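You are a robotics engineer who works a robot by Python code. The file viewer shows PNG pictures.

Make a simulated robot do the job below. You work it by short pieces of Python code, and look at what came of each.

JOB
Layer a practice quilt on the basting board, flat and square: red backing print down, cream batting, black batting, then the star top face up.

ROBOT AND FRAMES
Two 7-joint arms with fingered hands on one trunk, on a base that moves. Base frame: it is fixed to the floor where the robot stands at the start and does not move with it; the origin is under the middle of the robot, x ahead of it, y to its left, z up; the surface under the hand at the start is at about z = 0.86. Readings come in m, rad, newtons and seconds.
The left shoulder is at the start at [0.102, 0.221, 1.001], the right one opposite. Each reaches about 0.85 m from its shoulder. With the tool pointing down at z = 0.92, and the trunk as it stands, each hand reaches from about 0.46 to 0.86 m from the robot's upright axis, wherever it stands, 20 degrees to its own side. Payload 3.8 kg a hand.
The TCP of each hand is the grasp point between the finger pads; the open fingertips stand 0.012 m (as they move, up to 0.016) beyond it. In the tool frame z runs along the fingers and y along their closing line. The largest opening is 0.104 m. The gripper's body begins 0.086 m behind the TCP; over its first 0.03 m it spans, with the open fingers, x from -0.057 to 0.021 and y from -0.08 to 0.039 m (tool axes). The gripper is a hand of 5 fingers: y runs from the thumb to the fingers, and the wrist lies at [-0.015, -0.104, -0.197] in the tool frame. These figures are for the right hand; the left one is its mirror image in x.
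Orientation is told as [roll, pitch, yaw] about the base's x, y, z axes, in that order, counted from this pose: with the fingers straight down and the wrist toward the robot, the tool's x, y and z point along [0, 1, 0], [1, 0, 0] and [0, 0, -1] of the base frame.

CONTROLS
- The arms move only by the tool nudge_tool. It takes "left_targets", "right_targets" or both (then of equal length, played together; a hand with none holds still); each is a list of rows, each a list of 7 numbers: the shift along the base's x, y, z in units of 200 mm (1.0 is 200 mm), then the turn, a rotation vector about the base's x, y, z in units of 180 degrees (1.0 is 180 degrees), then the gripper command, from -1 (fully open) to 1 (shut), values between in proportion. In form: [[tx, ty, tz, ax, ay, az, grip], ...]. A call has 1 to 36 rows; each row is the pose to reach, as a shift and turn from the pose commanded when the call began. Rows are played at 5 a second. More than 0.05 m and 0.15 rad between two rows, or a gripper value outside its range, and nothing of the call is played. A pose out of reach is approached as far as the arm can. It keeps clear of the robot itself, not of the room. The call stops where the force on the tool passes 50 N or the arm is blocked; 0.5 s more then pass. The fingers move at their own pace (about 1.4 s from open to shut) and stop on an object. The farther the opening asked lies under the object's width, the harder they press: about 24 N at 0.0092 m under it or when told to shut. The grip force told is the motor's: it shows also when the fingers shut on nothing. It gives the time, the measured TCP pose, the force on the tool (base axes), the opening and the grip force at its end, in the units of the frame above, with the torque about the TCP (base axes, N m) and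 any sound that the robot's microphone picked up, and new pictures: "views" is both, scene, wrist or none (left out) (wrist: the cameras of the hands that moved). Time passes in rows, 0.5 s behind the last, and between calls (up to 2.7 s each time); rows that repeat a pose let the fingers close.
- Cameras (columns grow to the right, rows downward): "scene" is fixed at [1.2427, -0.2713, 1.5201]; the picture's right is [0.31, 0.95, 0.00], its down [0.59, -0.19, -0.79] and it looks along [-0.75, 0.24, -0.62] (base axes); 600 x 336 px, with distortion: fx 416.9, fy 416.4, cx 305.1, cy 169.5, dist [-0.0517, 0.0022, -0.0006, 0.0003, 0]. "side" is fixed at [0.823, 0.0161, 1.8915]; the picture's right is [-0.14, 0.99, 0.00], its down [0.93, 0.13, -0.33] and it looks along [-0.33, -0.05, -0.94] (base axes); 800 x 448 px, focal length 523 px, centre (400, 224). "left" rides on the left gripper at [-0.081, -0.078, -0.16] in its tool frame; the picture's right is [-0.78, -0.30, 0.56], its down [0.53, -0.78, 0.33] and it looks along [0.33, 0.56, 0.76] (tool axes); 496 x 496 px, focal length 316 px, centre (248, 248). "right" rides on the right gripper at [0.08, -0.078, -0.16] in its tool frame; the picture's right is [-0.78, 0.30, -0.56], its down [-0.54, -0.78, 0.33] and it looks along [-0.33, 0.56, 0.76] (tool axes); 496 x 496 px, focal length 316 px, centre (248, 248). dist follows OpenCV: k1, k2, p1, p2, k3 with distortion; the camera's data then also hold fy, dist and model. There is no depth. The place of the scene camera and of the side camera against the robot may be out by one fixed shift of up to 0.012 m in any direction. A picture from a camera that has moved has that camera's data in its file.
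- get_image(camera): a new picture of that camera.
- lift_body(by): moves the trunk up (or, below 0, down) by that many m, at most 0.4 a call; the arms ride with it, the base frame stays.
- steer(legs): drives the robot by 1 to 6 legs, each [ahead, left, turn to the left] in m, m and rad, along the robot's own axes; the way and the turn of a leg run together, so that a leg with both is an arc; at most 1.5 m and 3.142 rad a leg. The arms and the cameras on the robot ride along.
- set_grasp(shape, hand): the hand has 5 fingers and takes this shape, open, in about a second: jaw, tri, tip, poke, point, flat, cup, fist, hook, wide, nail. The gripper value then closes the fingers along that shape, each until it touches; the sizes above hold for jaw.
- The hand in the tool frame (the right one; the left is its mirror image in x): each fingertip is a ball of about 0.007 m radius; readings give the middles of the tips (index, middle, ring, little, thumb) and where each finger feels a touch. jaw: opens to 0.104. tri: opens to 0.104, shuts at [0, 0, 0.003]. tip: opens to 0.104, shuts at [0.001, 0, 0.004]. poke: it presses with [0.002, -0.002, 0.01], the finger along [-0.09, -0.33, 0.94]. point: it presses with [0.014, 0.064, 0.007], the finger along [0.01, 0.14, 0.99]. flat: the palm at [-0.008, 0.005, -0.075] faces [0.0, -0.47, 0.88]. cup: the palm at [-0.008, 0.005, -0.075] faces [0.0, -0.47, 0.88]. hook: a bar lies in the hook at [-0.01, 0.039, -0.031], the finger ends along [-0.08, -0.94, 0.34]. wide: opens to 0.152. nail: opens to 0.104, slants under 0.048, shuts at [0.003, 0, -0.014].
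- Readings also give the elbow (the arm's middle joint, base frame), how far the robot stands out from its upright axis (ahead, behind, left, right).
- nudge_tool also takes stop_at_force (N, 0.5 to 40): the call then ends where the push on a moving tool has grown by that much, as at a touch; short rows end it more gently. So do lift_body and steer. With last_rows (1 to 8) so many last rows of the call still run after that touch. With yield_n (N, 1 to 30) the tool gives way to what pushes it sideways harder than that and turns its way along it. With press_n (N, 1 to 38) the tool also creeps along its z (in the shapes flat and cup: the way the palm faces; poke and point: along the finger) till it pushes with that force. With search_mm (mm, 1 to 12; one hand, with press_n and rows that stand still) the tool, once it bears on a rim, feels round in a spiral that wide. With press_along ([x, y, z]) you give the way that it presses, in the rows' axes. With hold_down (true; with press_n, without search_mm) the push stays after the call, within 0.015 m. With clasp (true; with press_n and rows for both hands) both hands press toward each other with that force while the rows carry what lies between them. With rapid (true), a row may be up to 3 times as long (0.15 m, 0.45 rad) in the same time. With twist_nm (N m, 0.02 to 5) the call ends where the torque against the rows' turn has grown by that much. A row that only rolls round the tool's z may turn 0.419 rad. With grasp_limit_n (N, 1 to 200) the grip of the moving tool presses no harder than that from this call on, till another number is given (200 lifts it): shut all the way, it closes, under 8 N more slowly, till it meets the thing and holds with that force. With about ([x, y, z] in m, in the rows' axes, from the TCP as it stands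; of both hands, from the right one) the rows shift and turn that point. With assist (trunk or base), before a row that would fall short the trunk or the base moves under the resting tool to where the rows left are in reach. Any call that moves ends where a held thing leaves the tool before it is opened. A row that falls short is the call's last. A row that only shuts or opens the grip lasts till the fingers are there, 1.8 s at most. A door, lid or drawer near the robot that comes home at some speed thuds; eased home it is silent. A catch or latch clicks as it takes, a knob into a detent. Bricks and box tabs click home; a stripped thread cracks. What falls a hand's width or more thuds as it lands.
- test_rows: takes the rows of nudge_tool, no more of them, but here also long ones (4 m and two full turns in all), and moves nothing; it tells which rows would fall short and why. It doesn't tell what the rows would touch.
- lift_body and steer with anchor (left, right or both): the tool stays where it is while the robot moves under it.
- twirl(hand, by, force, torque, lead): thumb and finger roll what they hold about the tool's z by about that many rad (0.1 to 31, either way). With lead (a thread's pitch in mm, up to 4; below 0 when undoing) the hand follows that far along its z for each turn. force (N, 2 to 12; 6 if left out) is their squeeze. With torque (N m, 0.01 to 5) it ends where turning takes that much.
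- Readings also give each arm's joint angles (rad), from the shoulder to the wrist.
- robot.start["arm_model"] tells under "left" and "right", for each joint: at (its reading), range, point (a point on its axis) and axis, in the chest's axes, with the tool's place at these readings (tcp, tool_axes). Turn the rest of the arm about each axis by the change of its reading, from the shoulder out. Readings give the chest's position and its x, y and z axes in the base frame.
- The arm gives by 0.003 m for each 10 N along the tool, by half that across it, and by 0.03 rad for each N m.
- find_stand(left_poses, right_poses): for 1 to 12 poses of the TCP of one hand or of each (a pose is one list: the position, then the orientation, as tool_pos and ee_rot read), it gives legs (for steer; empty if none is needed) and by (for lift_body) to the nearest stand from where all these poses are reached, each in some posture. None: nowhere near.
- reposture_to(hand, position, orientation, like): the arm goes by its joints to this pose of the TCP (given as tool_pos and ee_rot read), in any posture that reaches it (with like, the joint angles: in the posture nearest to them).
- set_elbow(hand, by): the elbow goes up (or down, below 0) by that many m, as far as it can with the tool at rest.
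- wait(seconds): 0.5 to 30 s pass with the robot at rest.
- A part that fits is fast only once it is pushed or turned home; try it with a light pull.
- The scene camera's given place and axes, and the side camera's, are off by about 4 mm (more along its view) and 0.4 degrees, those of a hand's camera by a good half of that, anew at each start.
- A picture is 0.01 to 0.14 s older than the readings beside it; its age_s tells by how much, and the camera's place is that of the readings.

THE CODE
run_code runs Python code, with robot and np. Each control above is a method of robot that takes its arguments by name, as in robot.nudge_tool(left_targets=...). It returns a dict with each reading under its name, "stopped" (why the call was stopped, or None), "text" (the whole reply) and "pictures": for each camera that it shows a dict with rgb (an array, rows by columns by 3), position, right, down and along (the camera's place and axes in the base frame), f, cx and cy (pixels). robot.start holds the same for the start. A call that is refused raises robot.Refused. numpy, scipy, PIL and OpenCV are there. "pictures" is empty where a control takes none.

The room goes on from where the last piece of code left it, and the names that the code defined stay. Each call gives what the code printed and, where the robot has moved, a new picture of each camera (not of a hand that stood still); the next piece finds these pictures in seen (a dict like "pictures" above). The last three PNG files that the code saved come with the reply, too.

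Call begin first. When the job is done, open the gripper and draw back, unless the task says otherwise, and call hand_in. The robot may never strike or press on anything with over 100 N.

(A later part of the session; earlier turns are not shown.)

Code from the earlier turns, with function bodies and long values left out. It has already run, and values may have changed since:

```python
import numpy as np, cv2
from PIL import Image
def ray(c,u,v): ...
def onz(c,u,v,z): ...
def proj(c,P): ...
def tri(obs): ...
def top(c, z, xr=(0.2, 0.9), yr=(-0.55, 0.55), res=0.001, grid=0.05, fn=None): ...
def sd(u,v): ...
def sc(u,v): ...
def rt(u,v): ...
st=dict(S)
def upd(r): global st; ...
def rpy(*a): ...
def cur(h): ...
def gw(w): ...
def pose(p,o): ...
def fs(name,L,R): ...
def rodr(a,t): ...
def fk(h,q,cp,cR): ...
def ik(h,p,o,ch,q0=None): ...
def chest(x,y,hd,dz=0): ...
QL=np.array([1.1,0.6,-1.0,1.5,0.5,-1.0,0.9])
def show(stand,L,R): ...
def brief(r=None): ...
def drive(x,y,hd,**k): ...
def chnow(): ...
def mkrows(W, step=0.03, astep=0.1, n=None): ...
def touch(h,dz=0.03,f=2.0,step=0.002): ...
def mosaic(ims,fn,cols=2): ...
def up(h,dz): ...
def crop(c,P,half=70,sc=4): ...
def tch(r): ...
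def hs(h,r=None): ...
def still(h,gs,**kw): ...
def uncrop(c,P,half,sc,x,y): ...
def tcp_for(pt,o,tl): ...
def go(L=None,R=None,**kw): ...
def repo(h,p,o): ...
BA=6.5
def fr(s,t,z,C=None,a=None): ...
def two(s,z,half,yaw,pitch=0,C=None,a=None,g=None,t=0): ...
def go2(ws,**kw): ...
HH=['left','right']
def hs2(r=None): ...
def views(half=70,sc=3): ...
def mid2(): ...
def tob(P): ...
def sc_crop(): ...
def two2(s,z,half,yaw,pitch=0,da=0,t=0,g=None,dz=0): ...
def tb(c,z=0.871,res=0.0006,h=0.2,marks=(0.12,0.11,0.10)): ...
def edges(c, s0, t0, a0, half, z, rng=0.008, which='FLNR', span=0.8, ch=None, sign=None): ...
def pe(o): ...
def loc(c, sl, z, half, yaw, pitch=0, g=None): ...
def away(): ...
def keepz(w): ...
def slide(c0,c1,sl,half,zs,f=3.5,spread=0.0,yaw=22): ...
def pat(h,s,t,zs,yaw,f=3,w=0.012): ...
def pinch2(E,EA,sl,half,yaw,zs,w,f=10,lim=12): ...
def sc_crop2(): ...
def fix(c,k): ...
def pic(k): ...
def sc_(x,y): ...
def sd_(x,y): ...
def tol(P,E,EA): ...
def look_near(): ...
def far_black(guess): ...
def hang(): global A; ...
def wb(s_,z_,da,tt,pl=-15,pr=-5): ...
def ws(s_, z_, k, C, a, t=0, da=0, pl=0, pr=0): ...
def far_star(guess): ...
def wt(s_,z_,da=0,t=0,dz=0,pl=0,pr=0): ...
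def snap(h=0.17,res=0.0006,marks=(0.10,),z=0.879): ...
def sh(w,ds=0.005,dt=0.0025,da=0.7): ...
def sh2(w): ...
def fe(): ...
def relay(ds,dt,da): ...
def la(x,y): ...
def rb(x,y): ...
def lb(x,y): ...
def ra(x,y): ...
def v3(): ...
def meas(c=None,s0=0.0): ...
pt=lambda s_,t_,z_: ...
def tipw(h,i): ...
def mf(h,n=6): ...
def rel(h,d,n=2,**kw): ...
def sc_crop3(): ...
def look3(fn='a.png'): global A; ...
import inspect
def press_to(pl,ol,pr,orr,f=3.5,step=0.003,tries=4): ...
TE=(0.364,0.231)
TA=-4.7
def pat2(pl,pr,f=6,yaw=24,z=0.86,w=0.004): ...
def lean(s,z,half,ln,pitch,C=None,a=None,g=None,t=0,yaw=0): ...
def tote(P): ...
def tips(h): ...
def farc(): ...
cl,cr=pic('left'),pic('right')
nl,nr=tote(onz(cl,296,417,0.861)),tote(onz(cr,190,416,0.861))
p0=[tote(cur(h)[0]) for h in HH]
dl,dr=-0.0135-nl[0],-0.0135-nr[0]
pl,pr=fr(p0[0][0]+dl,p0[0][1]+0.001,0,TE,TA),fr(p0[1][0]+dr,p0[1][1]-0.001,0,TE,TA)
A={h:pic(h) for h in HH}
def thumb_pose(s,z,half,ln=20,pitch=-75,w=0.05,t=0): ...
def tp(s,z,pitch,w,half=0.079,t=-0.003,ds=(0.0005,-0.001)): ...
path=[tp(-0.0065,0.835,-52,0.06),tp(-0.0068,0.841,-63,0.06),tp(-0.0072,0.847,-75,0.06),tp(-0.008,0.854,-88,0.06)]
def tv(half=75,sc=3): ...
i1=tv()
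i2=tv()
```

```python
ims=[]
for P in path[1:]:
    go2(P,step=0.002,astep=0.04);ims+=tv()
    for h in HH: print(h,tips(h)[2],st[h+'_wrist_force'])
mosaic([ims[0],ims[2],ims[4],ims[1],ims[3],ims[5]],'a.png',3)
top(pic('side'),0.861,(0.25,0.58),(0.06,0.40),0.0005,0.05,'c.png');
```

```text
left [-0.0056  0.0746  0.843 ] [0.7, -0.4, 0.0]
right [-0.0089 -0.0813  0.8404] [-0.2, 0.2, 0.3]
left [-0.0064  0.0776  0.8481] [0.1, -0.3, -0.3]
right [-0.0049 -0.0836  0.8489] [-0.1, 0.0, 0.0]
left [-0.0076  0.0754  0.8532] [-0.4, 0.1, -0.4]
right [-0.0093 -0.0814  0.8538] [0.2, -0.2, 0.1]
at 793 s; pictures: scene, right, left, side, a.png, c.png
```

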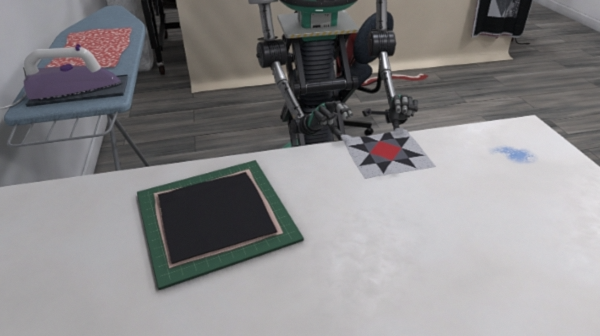

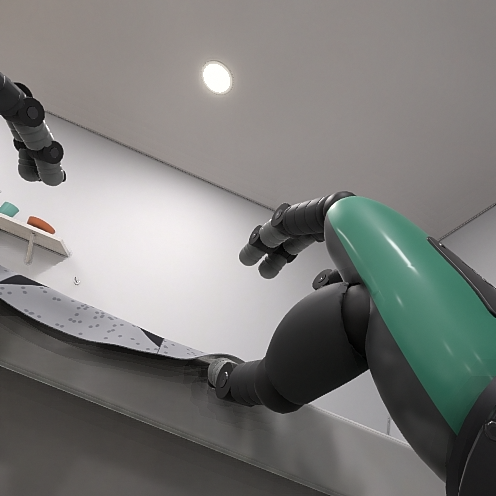

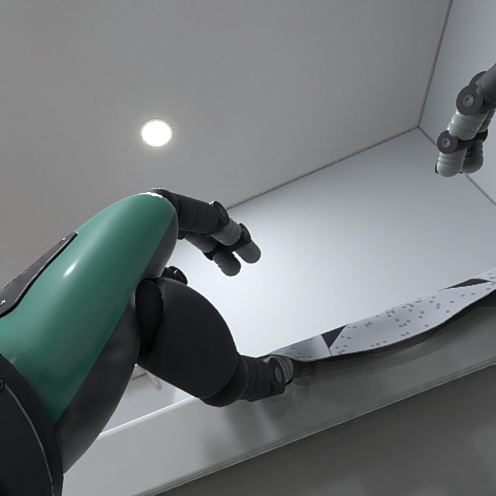

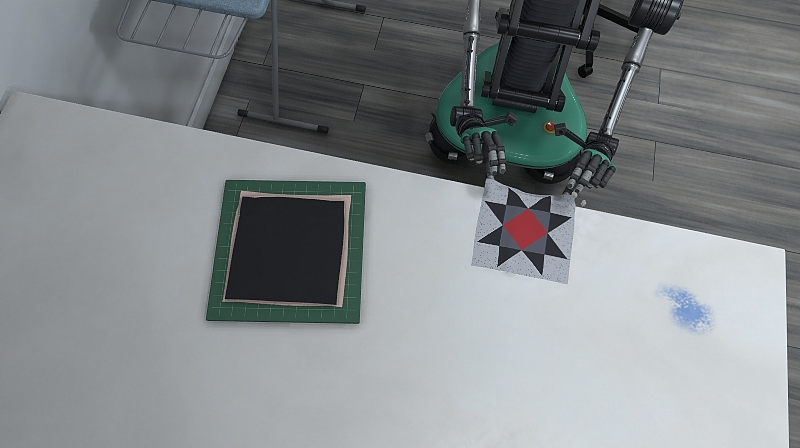

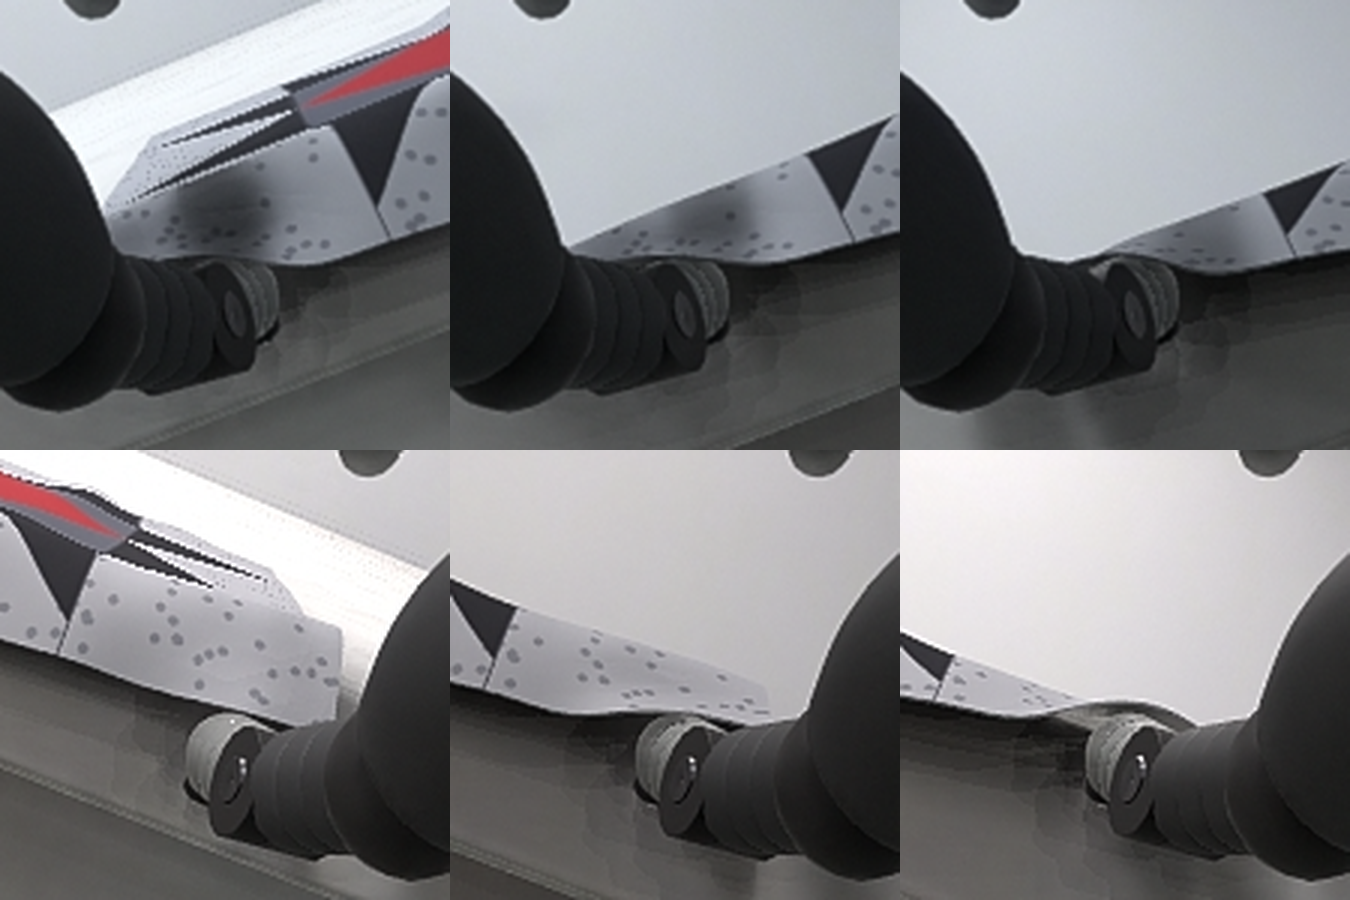

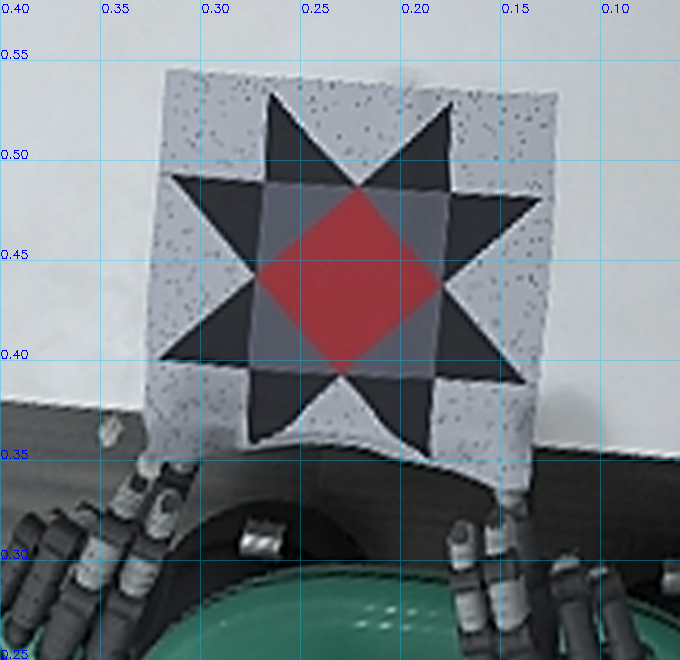

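```python
ws=[tp(-0.0075,0.854+0.003*k/9,-88,0.06-0.054*k/9) for k in range(1,10)]
r=go2(ws,step=0.0045)
for h in HH: print(h,tote(cur(h)[0]),tips(h),st[h+'_wrist_force'])
i1=views(70,3)
r=still(HH,[1]*5,grasp_limit_n=9);hs2(r)
i2=views(70,3)
for h in HH: print(h,tote(cur(h)[0]),tips(h),st[h+'_wrist_force'])
mosaic(i1+i2,'a.png',2)
top(pic('side'),0.861,(0.25,0.58),(0.06,0.40),0.0005,0.05,'c.png');
```

```text
left [-0.0078  0.077   0.8699] [array([-0.007 ,  0.0686,  0.8781]), array([-0.0015,  0.0838,  0.8797]), array([-0.0067,  0.0757,  0.8596])] [0.6, -0.2, -0.1]
right [-0.0103 -0.0819  0.8688] [array([-0.01  , -0.0728,  0.8778]), array([-0.0047, -0.0877,  0.8782]), array([-0.008 , -0.0807,  0.8567])] [0.4, 0.0, -0.1]
left [0.3622, 0.3083, 0.8698] F [-0.7, 0.0, 0.8] T [0.0, -0.01, 0.05] w 0.0 gf 3.8 ['left_touch: [-, -, -, -, [0.0029, -0.0096, 0.0121]]'] [[-0.0096, 0.0025, 0.0043], [0.0073, 0.0047, 0.0049], [0.0001, -0.0071, 0.0036]]
right [0.3468, 0.1501, 0.8687] F [-0.4, -0.8, -1.1] T [0.03, 0.03, 0.01] w 0.0001 gf 8.9 ['left_touch: [-, -, -, -, [0.0029, -0.0096, 0.0121]]'] [[0.0086, 0.0015, 0.0033], [-0.0084, 0.0006, 0.0048], [-0.0012, -0.0073, 0.0044]]
left [-0.0081  0.0769  0.8698] [array([-0.0074,  0.0664,  0.8723]), array([-0.0009,  0.082 ,  0.8743]), array([-0.0049,  0.0757,  0.8626])] [-0.7, 0.0, 0.8]
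right [-0.0105 -0.082   0.8687] [array([-0.0103, -0.0728,  0.8702]), array([-0.0031, -0.0883,  0.869 ]), array([-0.0062, -0.0816,  0.8613])] [-0.4, -0.8, -1.1]
at 797 s; pictures: scene, right, left, side, a.png, c.png
```

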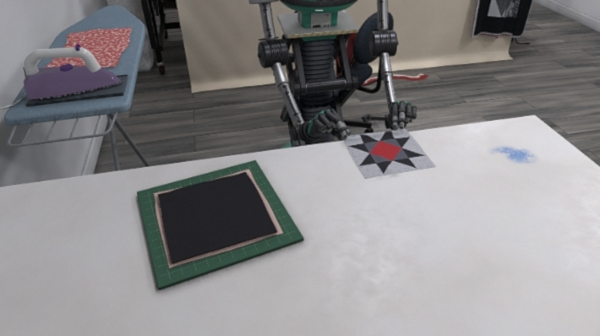

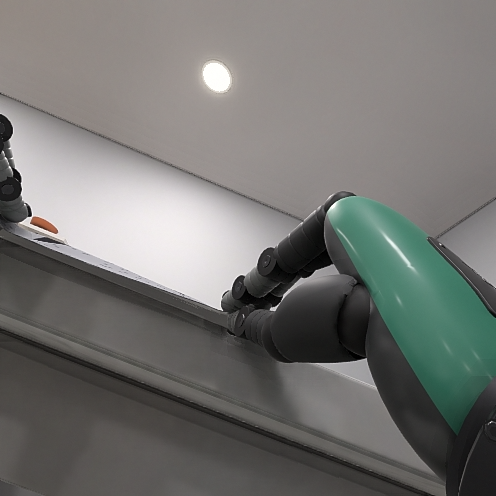

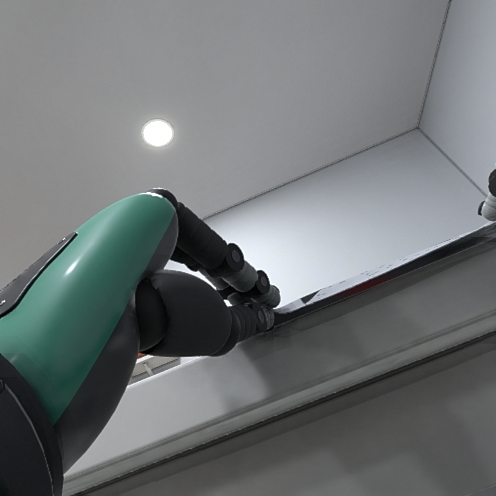

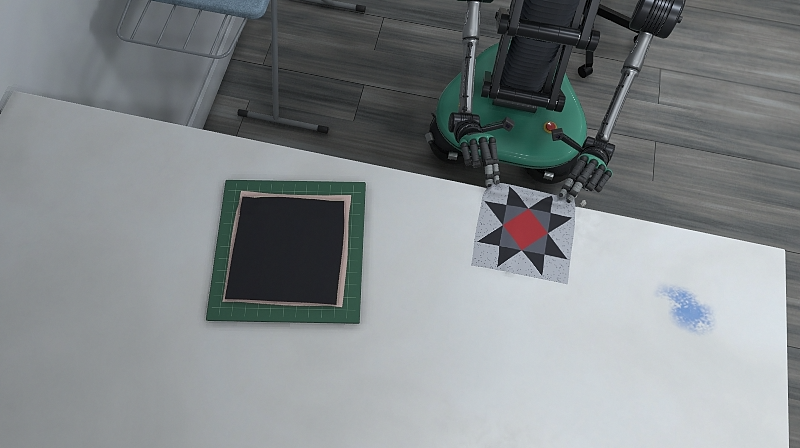

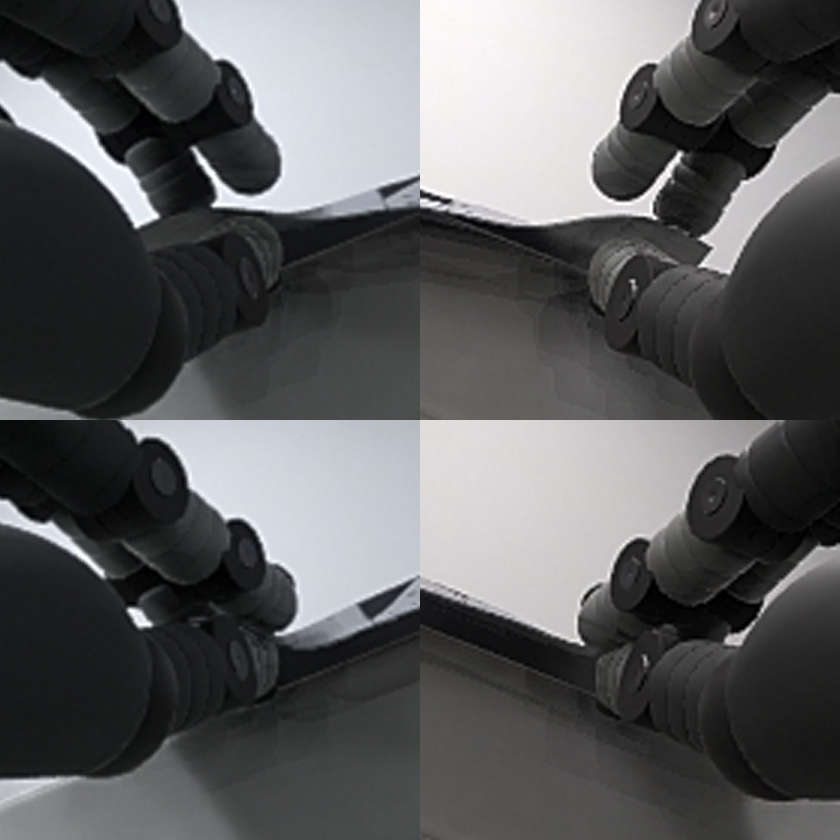

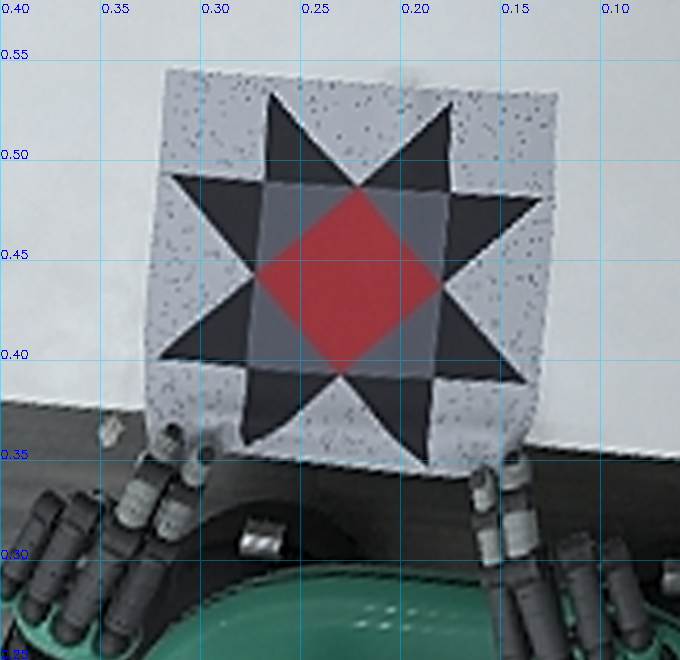

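```python
def hold(s,z,pitch,half=0.078,C=None,a=None,t=0,dz=0,ds=0,g=None,yaw=0,ln=20):
    L,R=lean(s,z,half,ln,pitch,C,a,g,t,yaw)
    aa=BA if a is None else a;d=fr(ds/2,0,-dz/2,(0,0),aa)
    return (L[0]+d,L[1],g),(R[0]-d,R[1],g)
k=dict(C=TE,a=TA,t=-0.0025)
r=go2(hold(-0.009,0.90,-78,ds=0.0024,**k),step=0.004,astep=0.05);hs2(r)
i1=views(90,2)
r=go2(hold(0.01,0.95,-55,ds=0.002,dz=0.002,**k),step=0.006,astep=0.06);hs2(r)
i2=views(90,2)
mosaic(i1+i2,'a.png',2)
```

```text
left [0.3599, 0.306, 0.8984] F [-0.6, -0.3, 0.4] T [-0.01, 0.0, 0.01] w 0.0 gf 7.3 [] [[-0.0096, 0.0025, 0.0043], [0.0084, 0.0041, 0.0049], [-0.0001, -0.0052, 0.0049]]
right [0.347, 0.1504, 0.9006] F [0.2, 0.2, -0.6] T [0.03, 0.01, 0.02] w 0.0001 gf 9.1 [] [[0.0086, 0.0015, 0.0033], [-0.0084, 0.0006, 0.0048], [-0.0012, -0.0073, 0.0044]]
left [0.3825, 0.3069, 0.9503] F [0.2, 0.2, -0.6] T [-0.04, -0.02, 0.02] w 0.0 gf 9.3 [] [[-0.0089, 0.0005, 0.0027], [0.0089, 0.0025, 0.0051], [0.0012, -0.0071, 0.004]]
right [0.3675, 0.15, 0.9509] F [0.4, 0.5, 0.1] T [-0.03, 0.03, -0.03] w 0.0001 gf 8.7 [] [[0.0086, 0.0015, 0.0033], [-0.008, 0.0022, 0.0043], [0.0001, -0.0052, 0.0041]]
at 805 s; pictures: scene, right, left, side, a.png
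```

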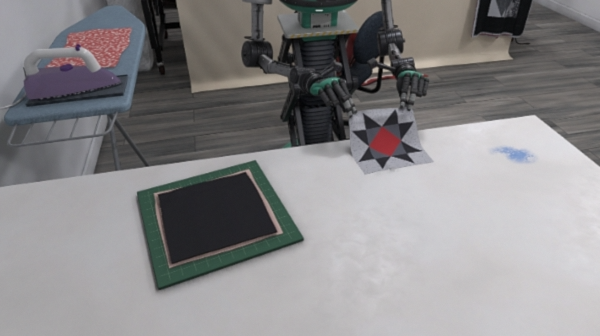

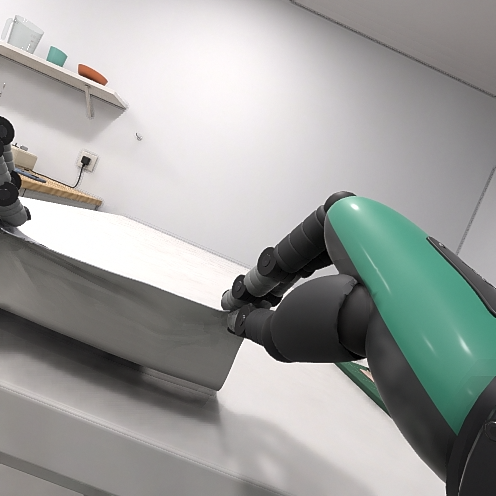

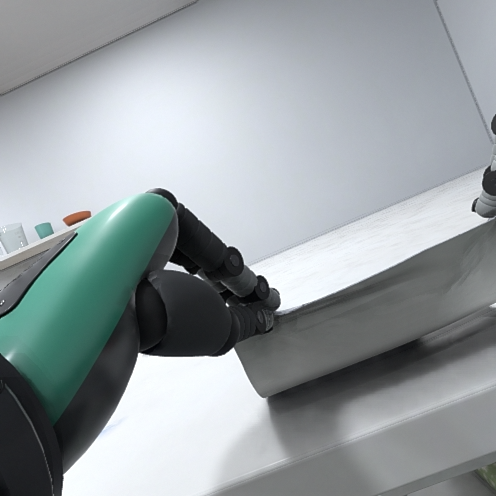

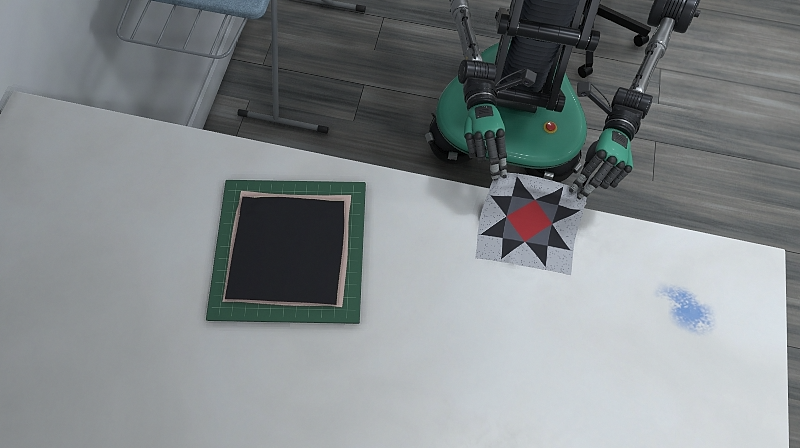

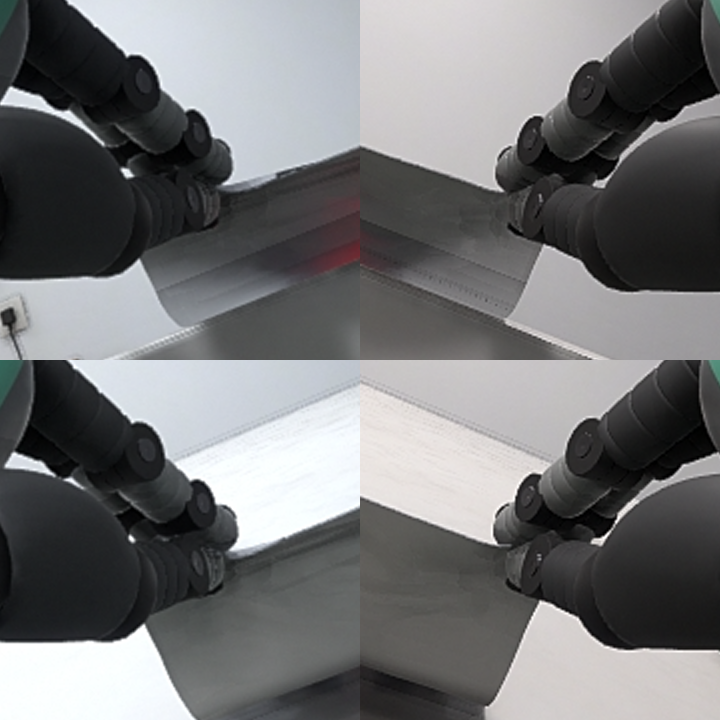

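```python
r=go2([hold(0.06,1.01,-42,ds=0.001,dz=0.004,**k),hold(0.10,1.085,-32,ds=0.0,dz=0.0045,**k)],step=0.008,astep=0.06);hs2(r);brief()
print(QL, st['stands out'], [ (j['range']) for j in robot.start['arm_model']['left']['joints']] if 'joints' in robot.start['arm_model']['left'] else robot.start['arm_model']['left'])
```

```text
left [0.4688, 0.2993, 1.0817] F [-0.2, -0.2, 0.3] T [0.02, 0.01, 0.01] w 0.0 gf 8.7 [] [[-0.0106, 0.0002, 0.003], [0.0089, 0.0025, 0.0051], [0.0012, -0.0071, 0.004]]
right [0.4569, 0.1422, 1.0859] F [-0.1, -0.7, 1.0] T [-0.02, -0.01, 0.03] w 0.0001 gf 9.4 [] [[0.0085, 0.0022, 0.0037], [-0.0078, 0.0004, 0.005], [0.0001, -0.0052, 0.0041]]
left [0.4688 0.2993 1.0817] [-19.7 -32.1  -4.9] F [-0.2, -0.2, 0.3] w 0.0 gf 8.7 q [0.965, 0.232, -0.456, 1.396, 0.36, -0.869, 0.503] elb [0.0306, 0.5327, 1.0332]
right [0.4569 0.1422 1.0859] [ 20.2 -32.   -4.7] F [-0.1, -0.7, 1.0] w 0.0001 gf 9.4 q [0.981, 0.229, -0.452, 1.382, 0.389, -0.869, 0.483] elb [-0.0133, -0.0173, 1.0369]
t 809.5 stopped None base [-0.2657, 0.2822, -0.09] chest [-0.2679, 0.2846, 1.2021]
[ 1.1  0.6 -1.   1.5  0.5 -1.   0.9] [0.758, 0.37, 0.347, 0.345] {'at': [2.20173, 0.16633, -0.7744, 1.12015, 0.88069, -2.0101, 0.65118], 'range': [[-1.15192, 2.96706], [-0.40143, 2.56563], [-2.56563, 2.56563], [0.03491, 2.51327], [-2.86234, 2.86234], [-2.00713, 2.00713], [-3.00197, 3.00197]], 'point': [[0.0396, 0.1522, 0.0002], [0.0396, 0.2212, 0.0001], [0.1093, 0.2357, 0.0511], [0.2624, 0.2492, 0.1892], [0.2932, 0.2049, 0.284], [0.3046, 0.0826, 0.4701], [0.3501, 0.0826, 0.4393]], 'axis': [[0.0, -1.0, 0.0001], [-0.5902, 0.0001, 0.8073], [-0.7961, -0.1657, -0.582], [0.5083, -0.705, -0.4946], [-0.0512, 0.5485, -0.8346], [-0.3394, -0.7955, -0.502], [-0.8283, -0.0001, 0.5603]], 'slides': [False, False, False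, False, False, False, False], 'tcp': [0.4674, 0.0676, 0.3174], 'tool_axes': [[-0.0002, 1.0, -0.0001], [0.9459, 0.0003, 0.3243], [0.3243, 0.0, -0.9459]], 'A': [array([ 0.00000000e+00, -9.99999995e-01,  9.99999995e-05]), array([-5.90179539e-01,  9.99965332e-05,  8.07272012e-01]), array([-0.79611763, -0.16570367, -0.58201289]), array([ 0.50829414, -0.70499188, -0.4945943 ]), array([-0.05119921,  0.54849154, -0.83458713]), array([-0.33939718, -0.79549339, -0.50199583]), array([-8.28292964e-01, -9.99991505e-05,  5.60295240e-01])], 'P': [array([0.0396, 0.1522, 0.0002]), array([3.960e-02, 2.212e-01, 1.000e-04]), array([0.1093, 0.2357, 0.0511]), array([0.2624, 0.2492, 0.1892]), array([0.2932, 0.2049, 0.284 ]), array([0.3046, 0.0826, 0.4701]), array([0.3501, 0.0826, 0.4393])]}
at 809 s; pictures: scene, right, left, side
```

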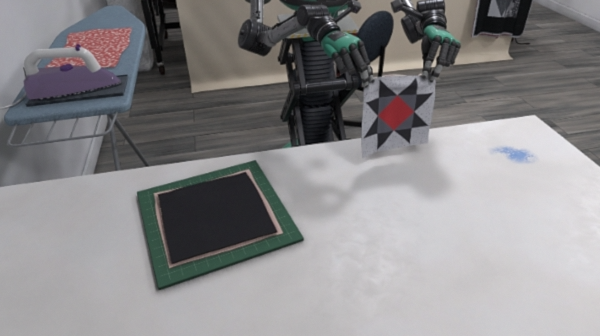

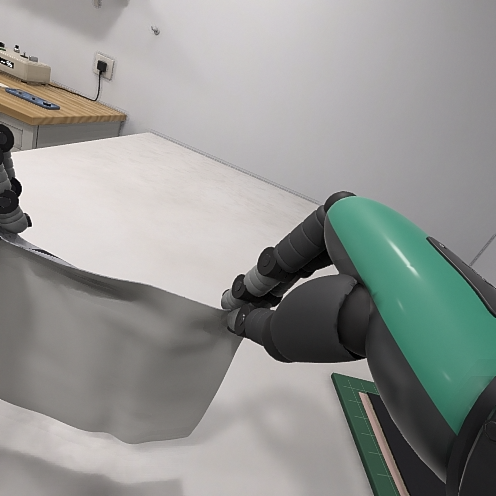

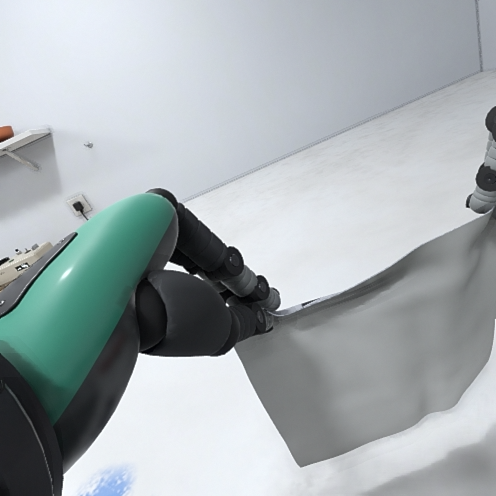

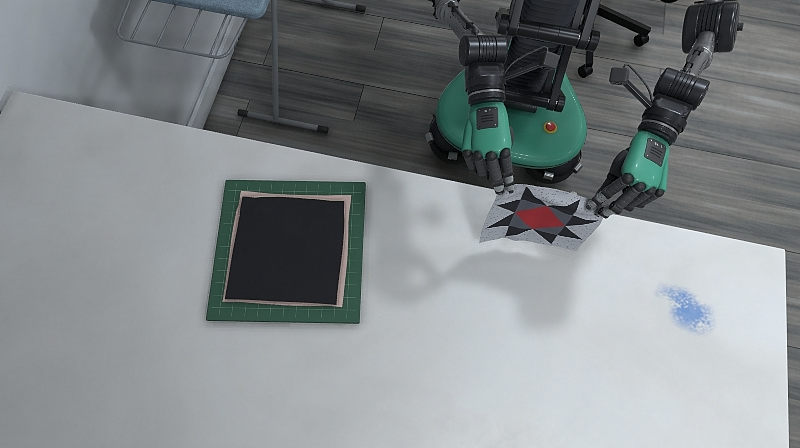

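```python
PS=[hold(0.10,1.09,-30),hold(0.04,1.01,-30),hold(-0.04,0.94,-35),hold(-0.087,0.90,-38),hold(-0.13,0.91,-38)]
for stand in[(-0.02,-0.06,-12,0.19),(-0.08,-0.03,-15,0.19),(-0.10,-0.05,-12,0.19)]:
    show(stand,[(p[0][0].round(3),p[0][1]) for p in PS],[(p[1][0].round(3),p[1][1]) for p in PS])
cs,cd=pic('scene'),pic('side')
Image.fromarray(cs['rgb'][0:180,0:200]).resize((1000,900),Image.LANCZOS).save('a.png')
Image.fromarray(cd['rgb'][0:200,100:500]).resize((1200,600),Image.LANCZOS).save('b.png')
print(tri([(cs,122,110),(cd,258,22)]),[onz(cs,u,v,0.85).round(2) for u,v in((130,105),(140,60),(146,30),(8,120))],onz(cd,328,130,0.0))
```

```text
stand (-0.02, -0.06, -12, 0.19)
   left [ 0.641 -0.161  1.09 ] err 0.000 mg 0.74 [ 1.18  0.41 -1.01  1.67  0.08 -1.26  1.36] elb [0.33 0.19 1.09]
   left [ 0.581 -0.168  1.01 ] err 0.000 mg 0.69 [ 0.88  0.38 -0.97  1.82 -0.18 -1.29  1.4 ] elb [0.28 0.19 1.02]
   left [ 0.502 -0.177  0.94 ] err 0.000 mg 0.58 [ 0.49  0.3  -0.95  1.93 -0.64 -1.23  1.41] elb [0.2  0.18 0.95]
   left [ 0.455 -0.182  0.9  ] err 0.000 mg 0.59 [ 0.27  0.24 -0.95  1.92 -0.92 -1.14  1.47] elb [0.14 0.18 0.93]
   left [ 0.413 -0.187  0.91 ] err 0.000 mg 0.51 [ 0.15  0.2  -0.97  2.   -1.02 -1.17  1.42] elb [0.1  0.17 0.92]
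   right [ 0.659 -0.316  1.09 ] err 0.000 mg 0.94 [ 1.15  0.54 -0.73  1.27  1.22 -0.72  0.05] elb [ 0.18 -0.46  1.1 ]
   right [ 0.599 -0.323  1.01 ] err 0.000 mg 0.98 [ 0.86  0.69 -0.67  1.54  1.17 -0.6   0.09] elb [ 0.11 -0.49  1.05]
   right [ 0.52  -0.332  0.94 ] err 0.000 mg 0.74 [ 0.64  0.99 -0.82  1.77  1.12 -0.19  0.23] elb [ 0.03 -0.53  1.07]
   right [ 0.473 -0.337  0.9  ] err 0.000 mg 0.68 [ 0.42  1.07 -0.77  1.84  0.61  0.    0.65] elb [-0.01 -0.54  1.07]
   right [ 0.43  -0.342  0.91 ] err 0.000 mg 0.53 [ 0.13  1.14 -0.52  1.99  0.61  0.    0.64] elb [-0.05 -0.54  1.08]
stand (-0.08, -0.03, -15, 0.19)
   left [ 0.641 -0.161  1.09 ] err 0.000 mg 0.75 [ 1.28  0.35 -1.05  1.38  0.12 -1.13  1.37] elb [0.29 0.18 1.12]
   left [ 0.581 -0.168  1.01 ] err 0.000 mg 0.75 [ 1.01  0.35 -1.    1.57 -0.13 -1.19  1.44] elb [0.26 0.19 1.05]
   left [ 0.502 -0.177  0.94 ] err 0.000 mg 0.66 [ 0.63  0.26 -0.92  1.72 -0.56 -1.17  1.46] elb [0.18 0.18 0.97]
   left [ 0.455 -0.182  0.9  ] err 0.000 mg 0.61 [ 0.44  0.21 -0.93  1.74 -0.82 -1.13  1.52] elb [0.13 0.18 0.94]
   left [ 0.413 -0.187  0.91 ] err 0.000 mg 0.58 [ 0.35  0.18 -0.95  1.84 -0.9  -1.19  1.47] elb [0.11 0.18 0.93]
   right [ 0.659 -0.316  1.09 ] err 0.000 mg 0.54 [ 1.41  0.21 -0.68  0.58  1.47 -0.73 -0.47] elb [ 0.17 -0.37  1.16]
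   right [ 0.599 -0.323  1.01 ] err 0.000 mg 0.82 [ 1.06  0.42 -0.65  1.07  1.36 -0.66 -0.31] elb [ 0.1  -0.41  1.07]
   right [ 0.52  -0.332  0.94 ] err 0.000 mg 1.00 [ 0.68  0.59 -0.54  1.41  1.45 -0.5  -0.43] elb [ 0.01 -0.44  1.01]
   right [ 0.473 -0.337  0.9  ] err 0.000 mg 0.99 [ 0.43  0.59 -0.38  1.52  1.58 -0.46 -0.68] elb [-0.04 -0.43  0.98]
   right [ 0.43  -0.342  0.91 ] err 0.000 mg 0.82 [ 0.23  0.56 -0.18  1.7   1.46 -0.57 -0.62] elb [-0.08 -0.41  0.97]
stand (-0.1, -0.05, -12, 0.19)
   left [ 0.641 -0.161  1.09 ] err 0.000 mg 0.71 [ 1.34  0.31 -1.09  1.26  0.17 -1.03  1.35] elb [0.27 0.16 1.13]
   left [ 0.581 -0.168  1.01 ] err 0.000 mg 0.73 [ 1.06  0.32 -1.02  1.49 -0.08 -1.1   1.42] elb [0.23 0.18 1.06]
   left [ 0.502 -0.177  0.94 ] err 0.000 mg 0.70 [ 0.73  0.3  -1.01  1.67 -0.48 -1.13  1.51] elb [0.17 0.18 0.99]
   left [ 0.455 -0.182  0.9  ] err 0.000 mg 0.64 [ 0.51  0.24 -0.96  1.7  -0.75 -1.08  1.54] elb [0.12 0.18 0.95]
   left [ 0.413 -0.187  0.91 ] err 0.000 mg 0.61 [ 0.4   0.21 -0.95  1.82 -0.83 -1.14  1.47] elb [0.09 0.17 0.94]
   right [ 0.659 -0.316  1.09 ] err 0.000 mg 0.49 [ 1.43  0.2  -0.67  0.52  1.45 -0.7  -0.47] elb [ 0.16 -0.37  1.16]
   right [ 0.599 -0.323  1.01 ] err 0.000 mg 0.83 [ 1.06  0.43 -0.65  1.05  1.32 -0.64 -0.26] elb [ 0.1  -0.43  1.07]
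   right [ 0.52  -0.332  0.94 ] err 0.000 mg 1.04 [ 0.7   0.63 -0.6   1.41  1.42 -0.43 -0.33] elb [ 0.01 -0.46  1.02]
   right [ 0.473 -0.337  0.9  ] err 0.000 mg 0.99 [ 0.44  0.63 -0.44  1.52  1.55 -0.38 -0.6 ] elb [-0.04 -0.46  0.99]
   right [ 0.43  -0.342  0.91 ] err 0.000 mg 0.81 [ 0.25  0.63 -0.24  1.71  1.43 -0.46 -0.52] elb [-0.08 -0.45  0.98]
(array([-0.00310279, -0.45204158,  0.86519349]), [0.0069, 0.0069]) [array([-0.07, -0.44,  0.85]), array([-0.43, -0.4 ,  0.85]), array([-0.78, -0.37,  0.85]), array([-0.09, -0.81,  0.85])] [-0.20241964 -0.42467633  0.        ]
at 810 s; pictures: a.png, b.png
```

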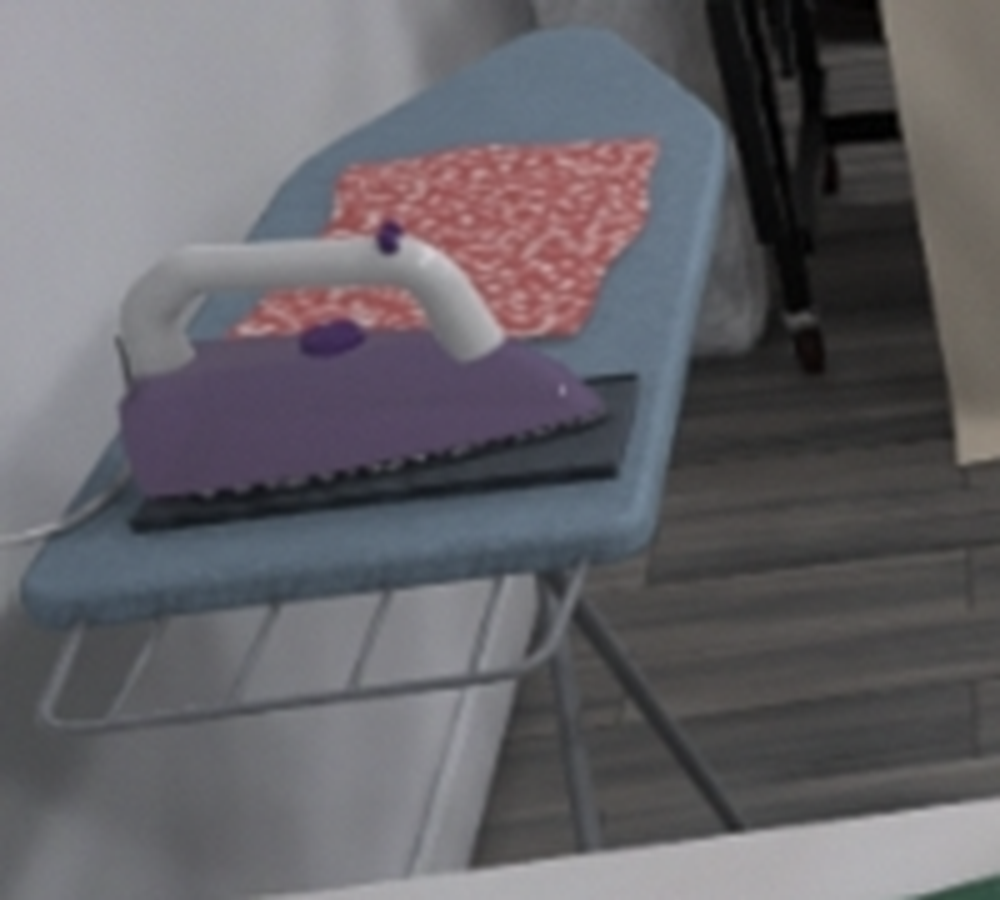

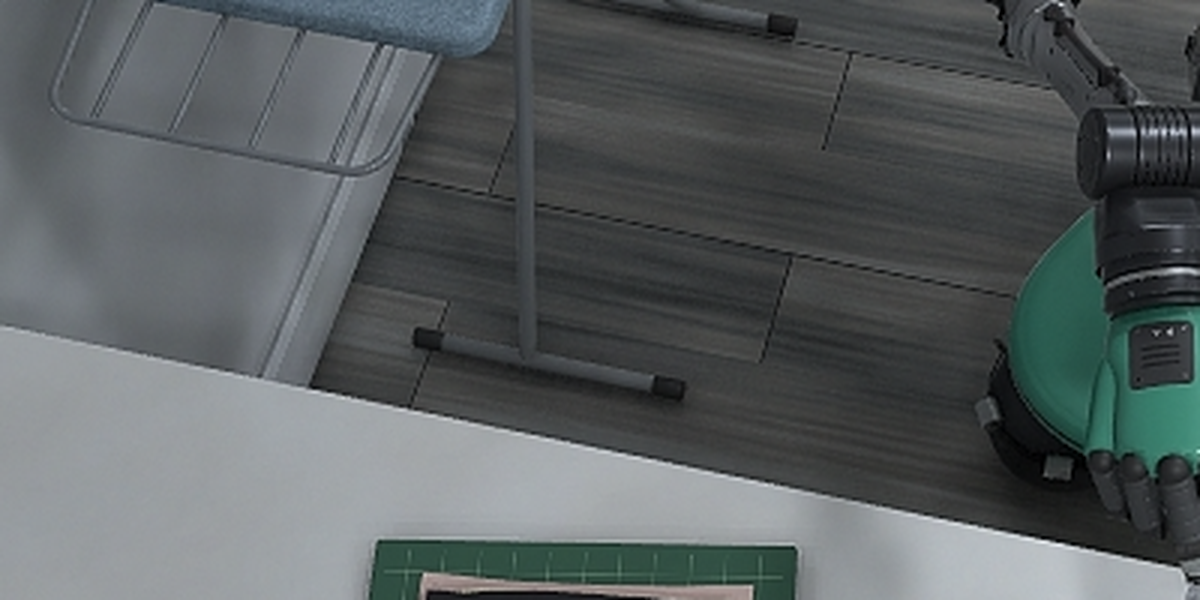

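```python
r=go2(hold(0.07,1.11,-30,dz=0.0045,**k),step=0.008,astep=0.06)
r=drive(-0.045,-0.015,-14);brief()
print(go2([hold(0.10,1.10,-30),hold(0.10,1.07,-30),hold(0.04,1.01,-30),hold(-0.04,0.94,-35),hold(-0.087,0.90,-38),hold(-0.13,0.91,-38)],test=True))
```

```text
left [ 0.6581 -0.1028  1.1086] [-20.4 -29.9 -13.1] F [-0.4, 0.1, 0.0] w 0.0 gf 9.0 q [0.963, 0.251, -0.438, 1.524, 0.372, -1.023, 0.545] elb [0.2885, 0.1937, 1.0384]
right [ 0.6189 -0.2527  1.1118] [ 19.7 -29.9 -13.2] F [-0.4, 0.0, 0.1] w 0.0001 gf 9.0 q [0.979, 0.265, -0.454, 1.525, 0.398, -1.025, 0.539] elb [0.1539, -0.3557, 1.0371]
t 814.8 stopped None base [-0.0432, -0.0158, -0.241] chest [-0.0465, -0.01, 1.2023]
every row is in reach
left fingertips at the last pose, as now bent (base frame): [[0.413, -0.199, 0.91], [0.419, -0.181, 0.906], [0.371, -0.147, 0.949], [0.369, -0.134, 0.949], [0.409, -0.189, 0.902]]
right fingertips at the last pose, as now bent (base frame): [[0.432, -0.334, 0.911], [0.437, -0.349, 0.905], [0.401, -0.393, 0.949], [0.401, -0.406, 0.948], [0.429, -0.343, 0.904]]
at 815 s; pictures: scene, right, left, side
```

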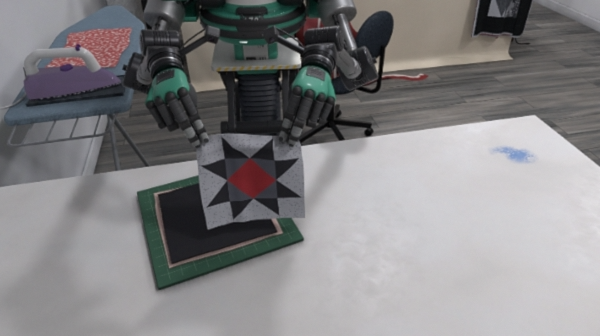

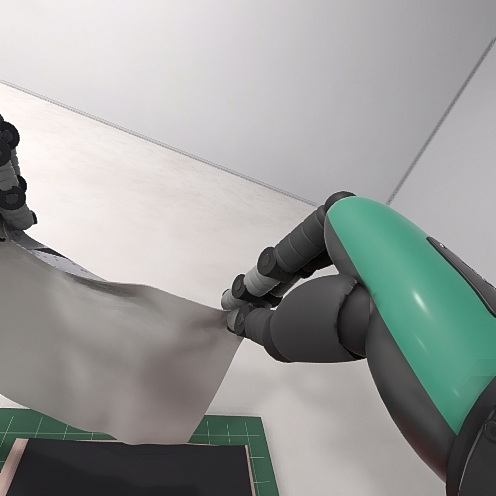

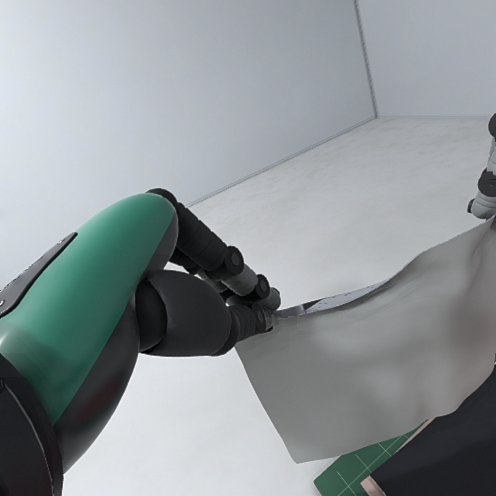

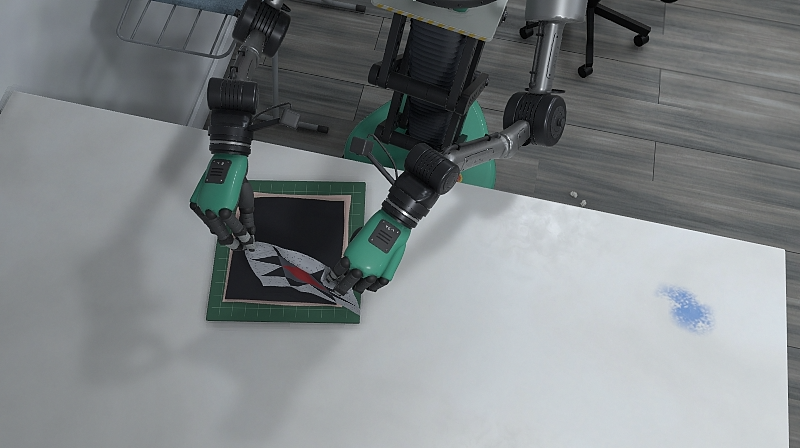

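```python
def H(s,z,pitch,da=-1.0,t=-0.003,half=0.078,dz=0.0045,ds=0,g=None,yaw=0):
    return hold(0,z,pitch,half,C=fr(s,t,0)[:2],a=BA+da,dz=dz,ds=ds,g=g,yaw=yaw)
go2(H(0.10,1.11,-30),step=0.008,astep=0.04)
go2(H(0.10,1.085,-30),step=0.005);r=still(HH,[1]*5)
brief();hang()
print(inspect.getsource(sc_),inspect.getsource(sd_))
```

```text
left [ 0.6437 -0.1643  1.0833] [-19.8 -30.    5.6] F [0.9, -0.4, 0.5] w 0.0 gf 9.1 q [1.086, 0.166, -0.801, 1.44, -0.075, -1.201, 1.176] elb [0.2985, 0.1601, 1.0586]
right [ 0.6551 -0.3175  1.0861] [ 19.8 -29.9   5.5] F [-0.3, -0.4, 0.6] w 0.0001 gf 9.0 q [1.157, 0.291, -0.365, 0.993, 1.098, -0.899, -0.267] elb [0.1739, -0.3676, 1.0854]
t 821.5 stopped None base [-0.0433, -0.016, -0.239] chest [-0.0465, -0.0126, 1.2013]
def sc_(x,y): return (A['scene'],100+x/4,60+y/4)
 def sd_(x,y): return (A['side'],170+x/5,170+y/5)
at 822 s; pictures: scene, right, left, side, a.png, b.png
```

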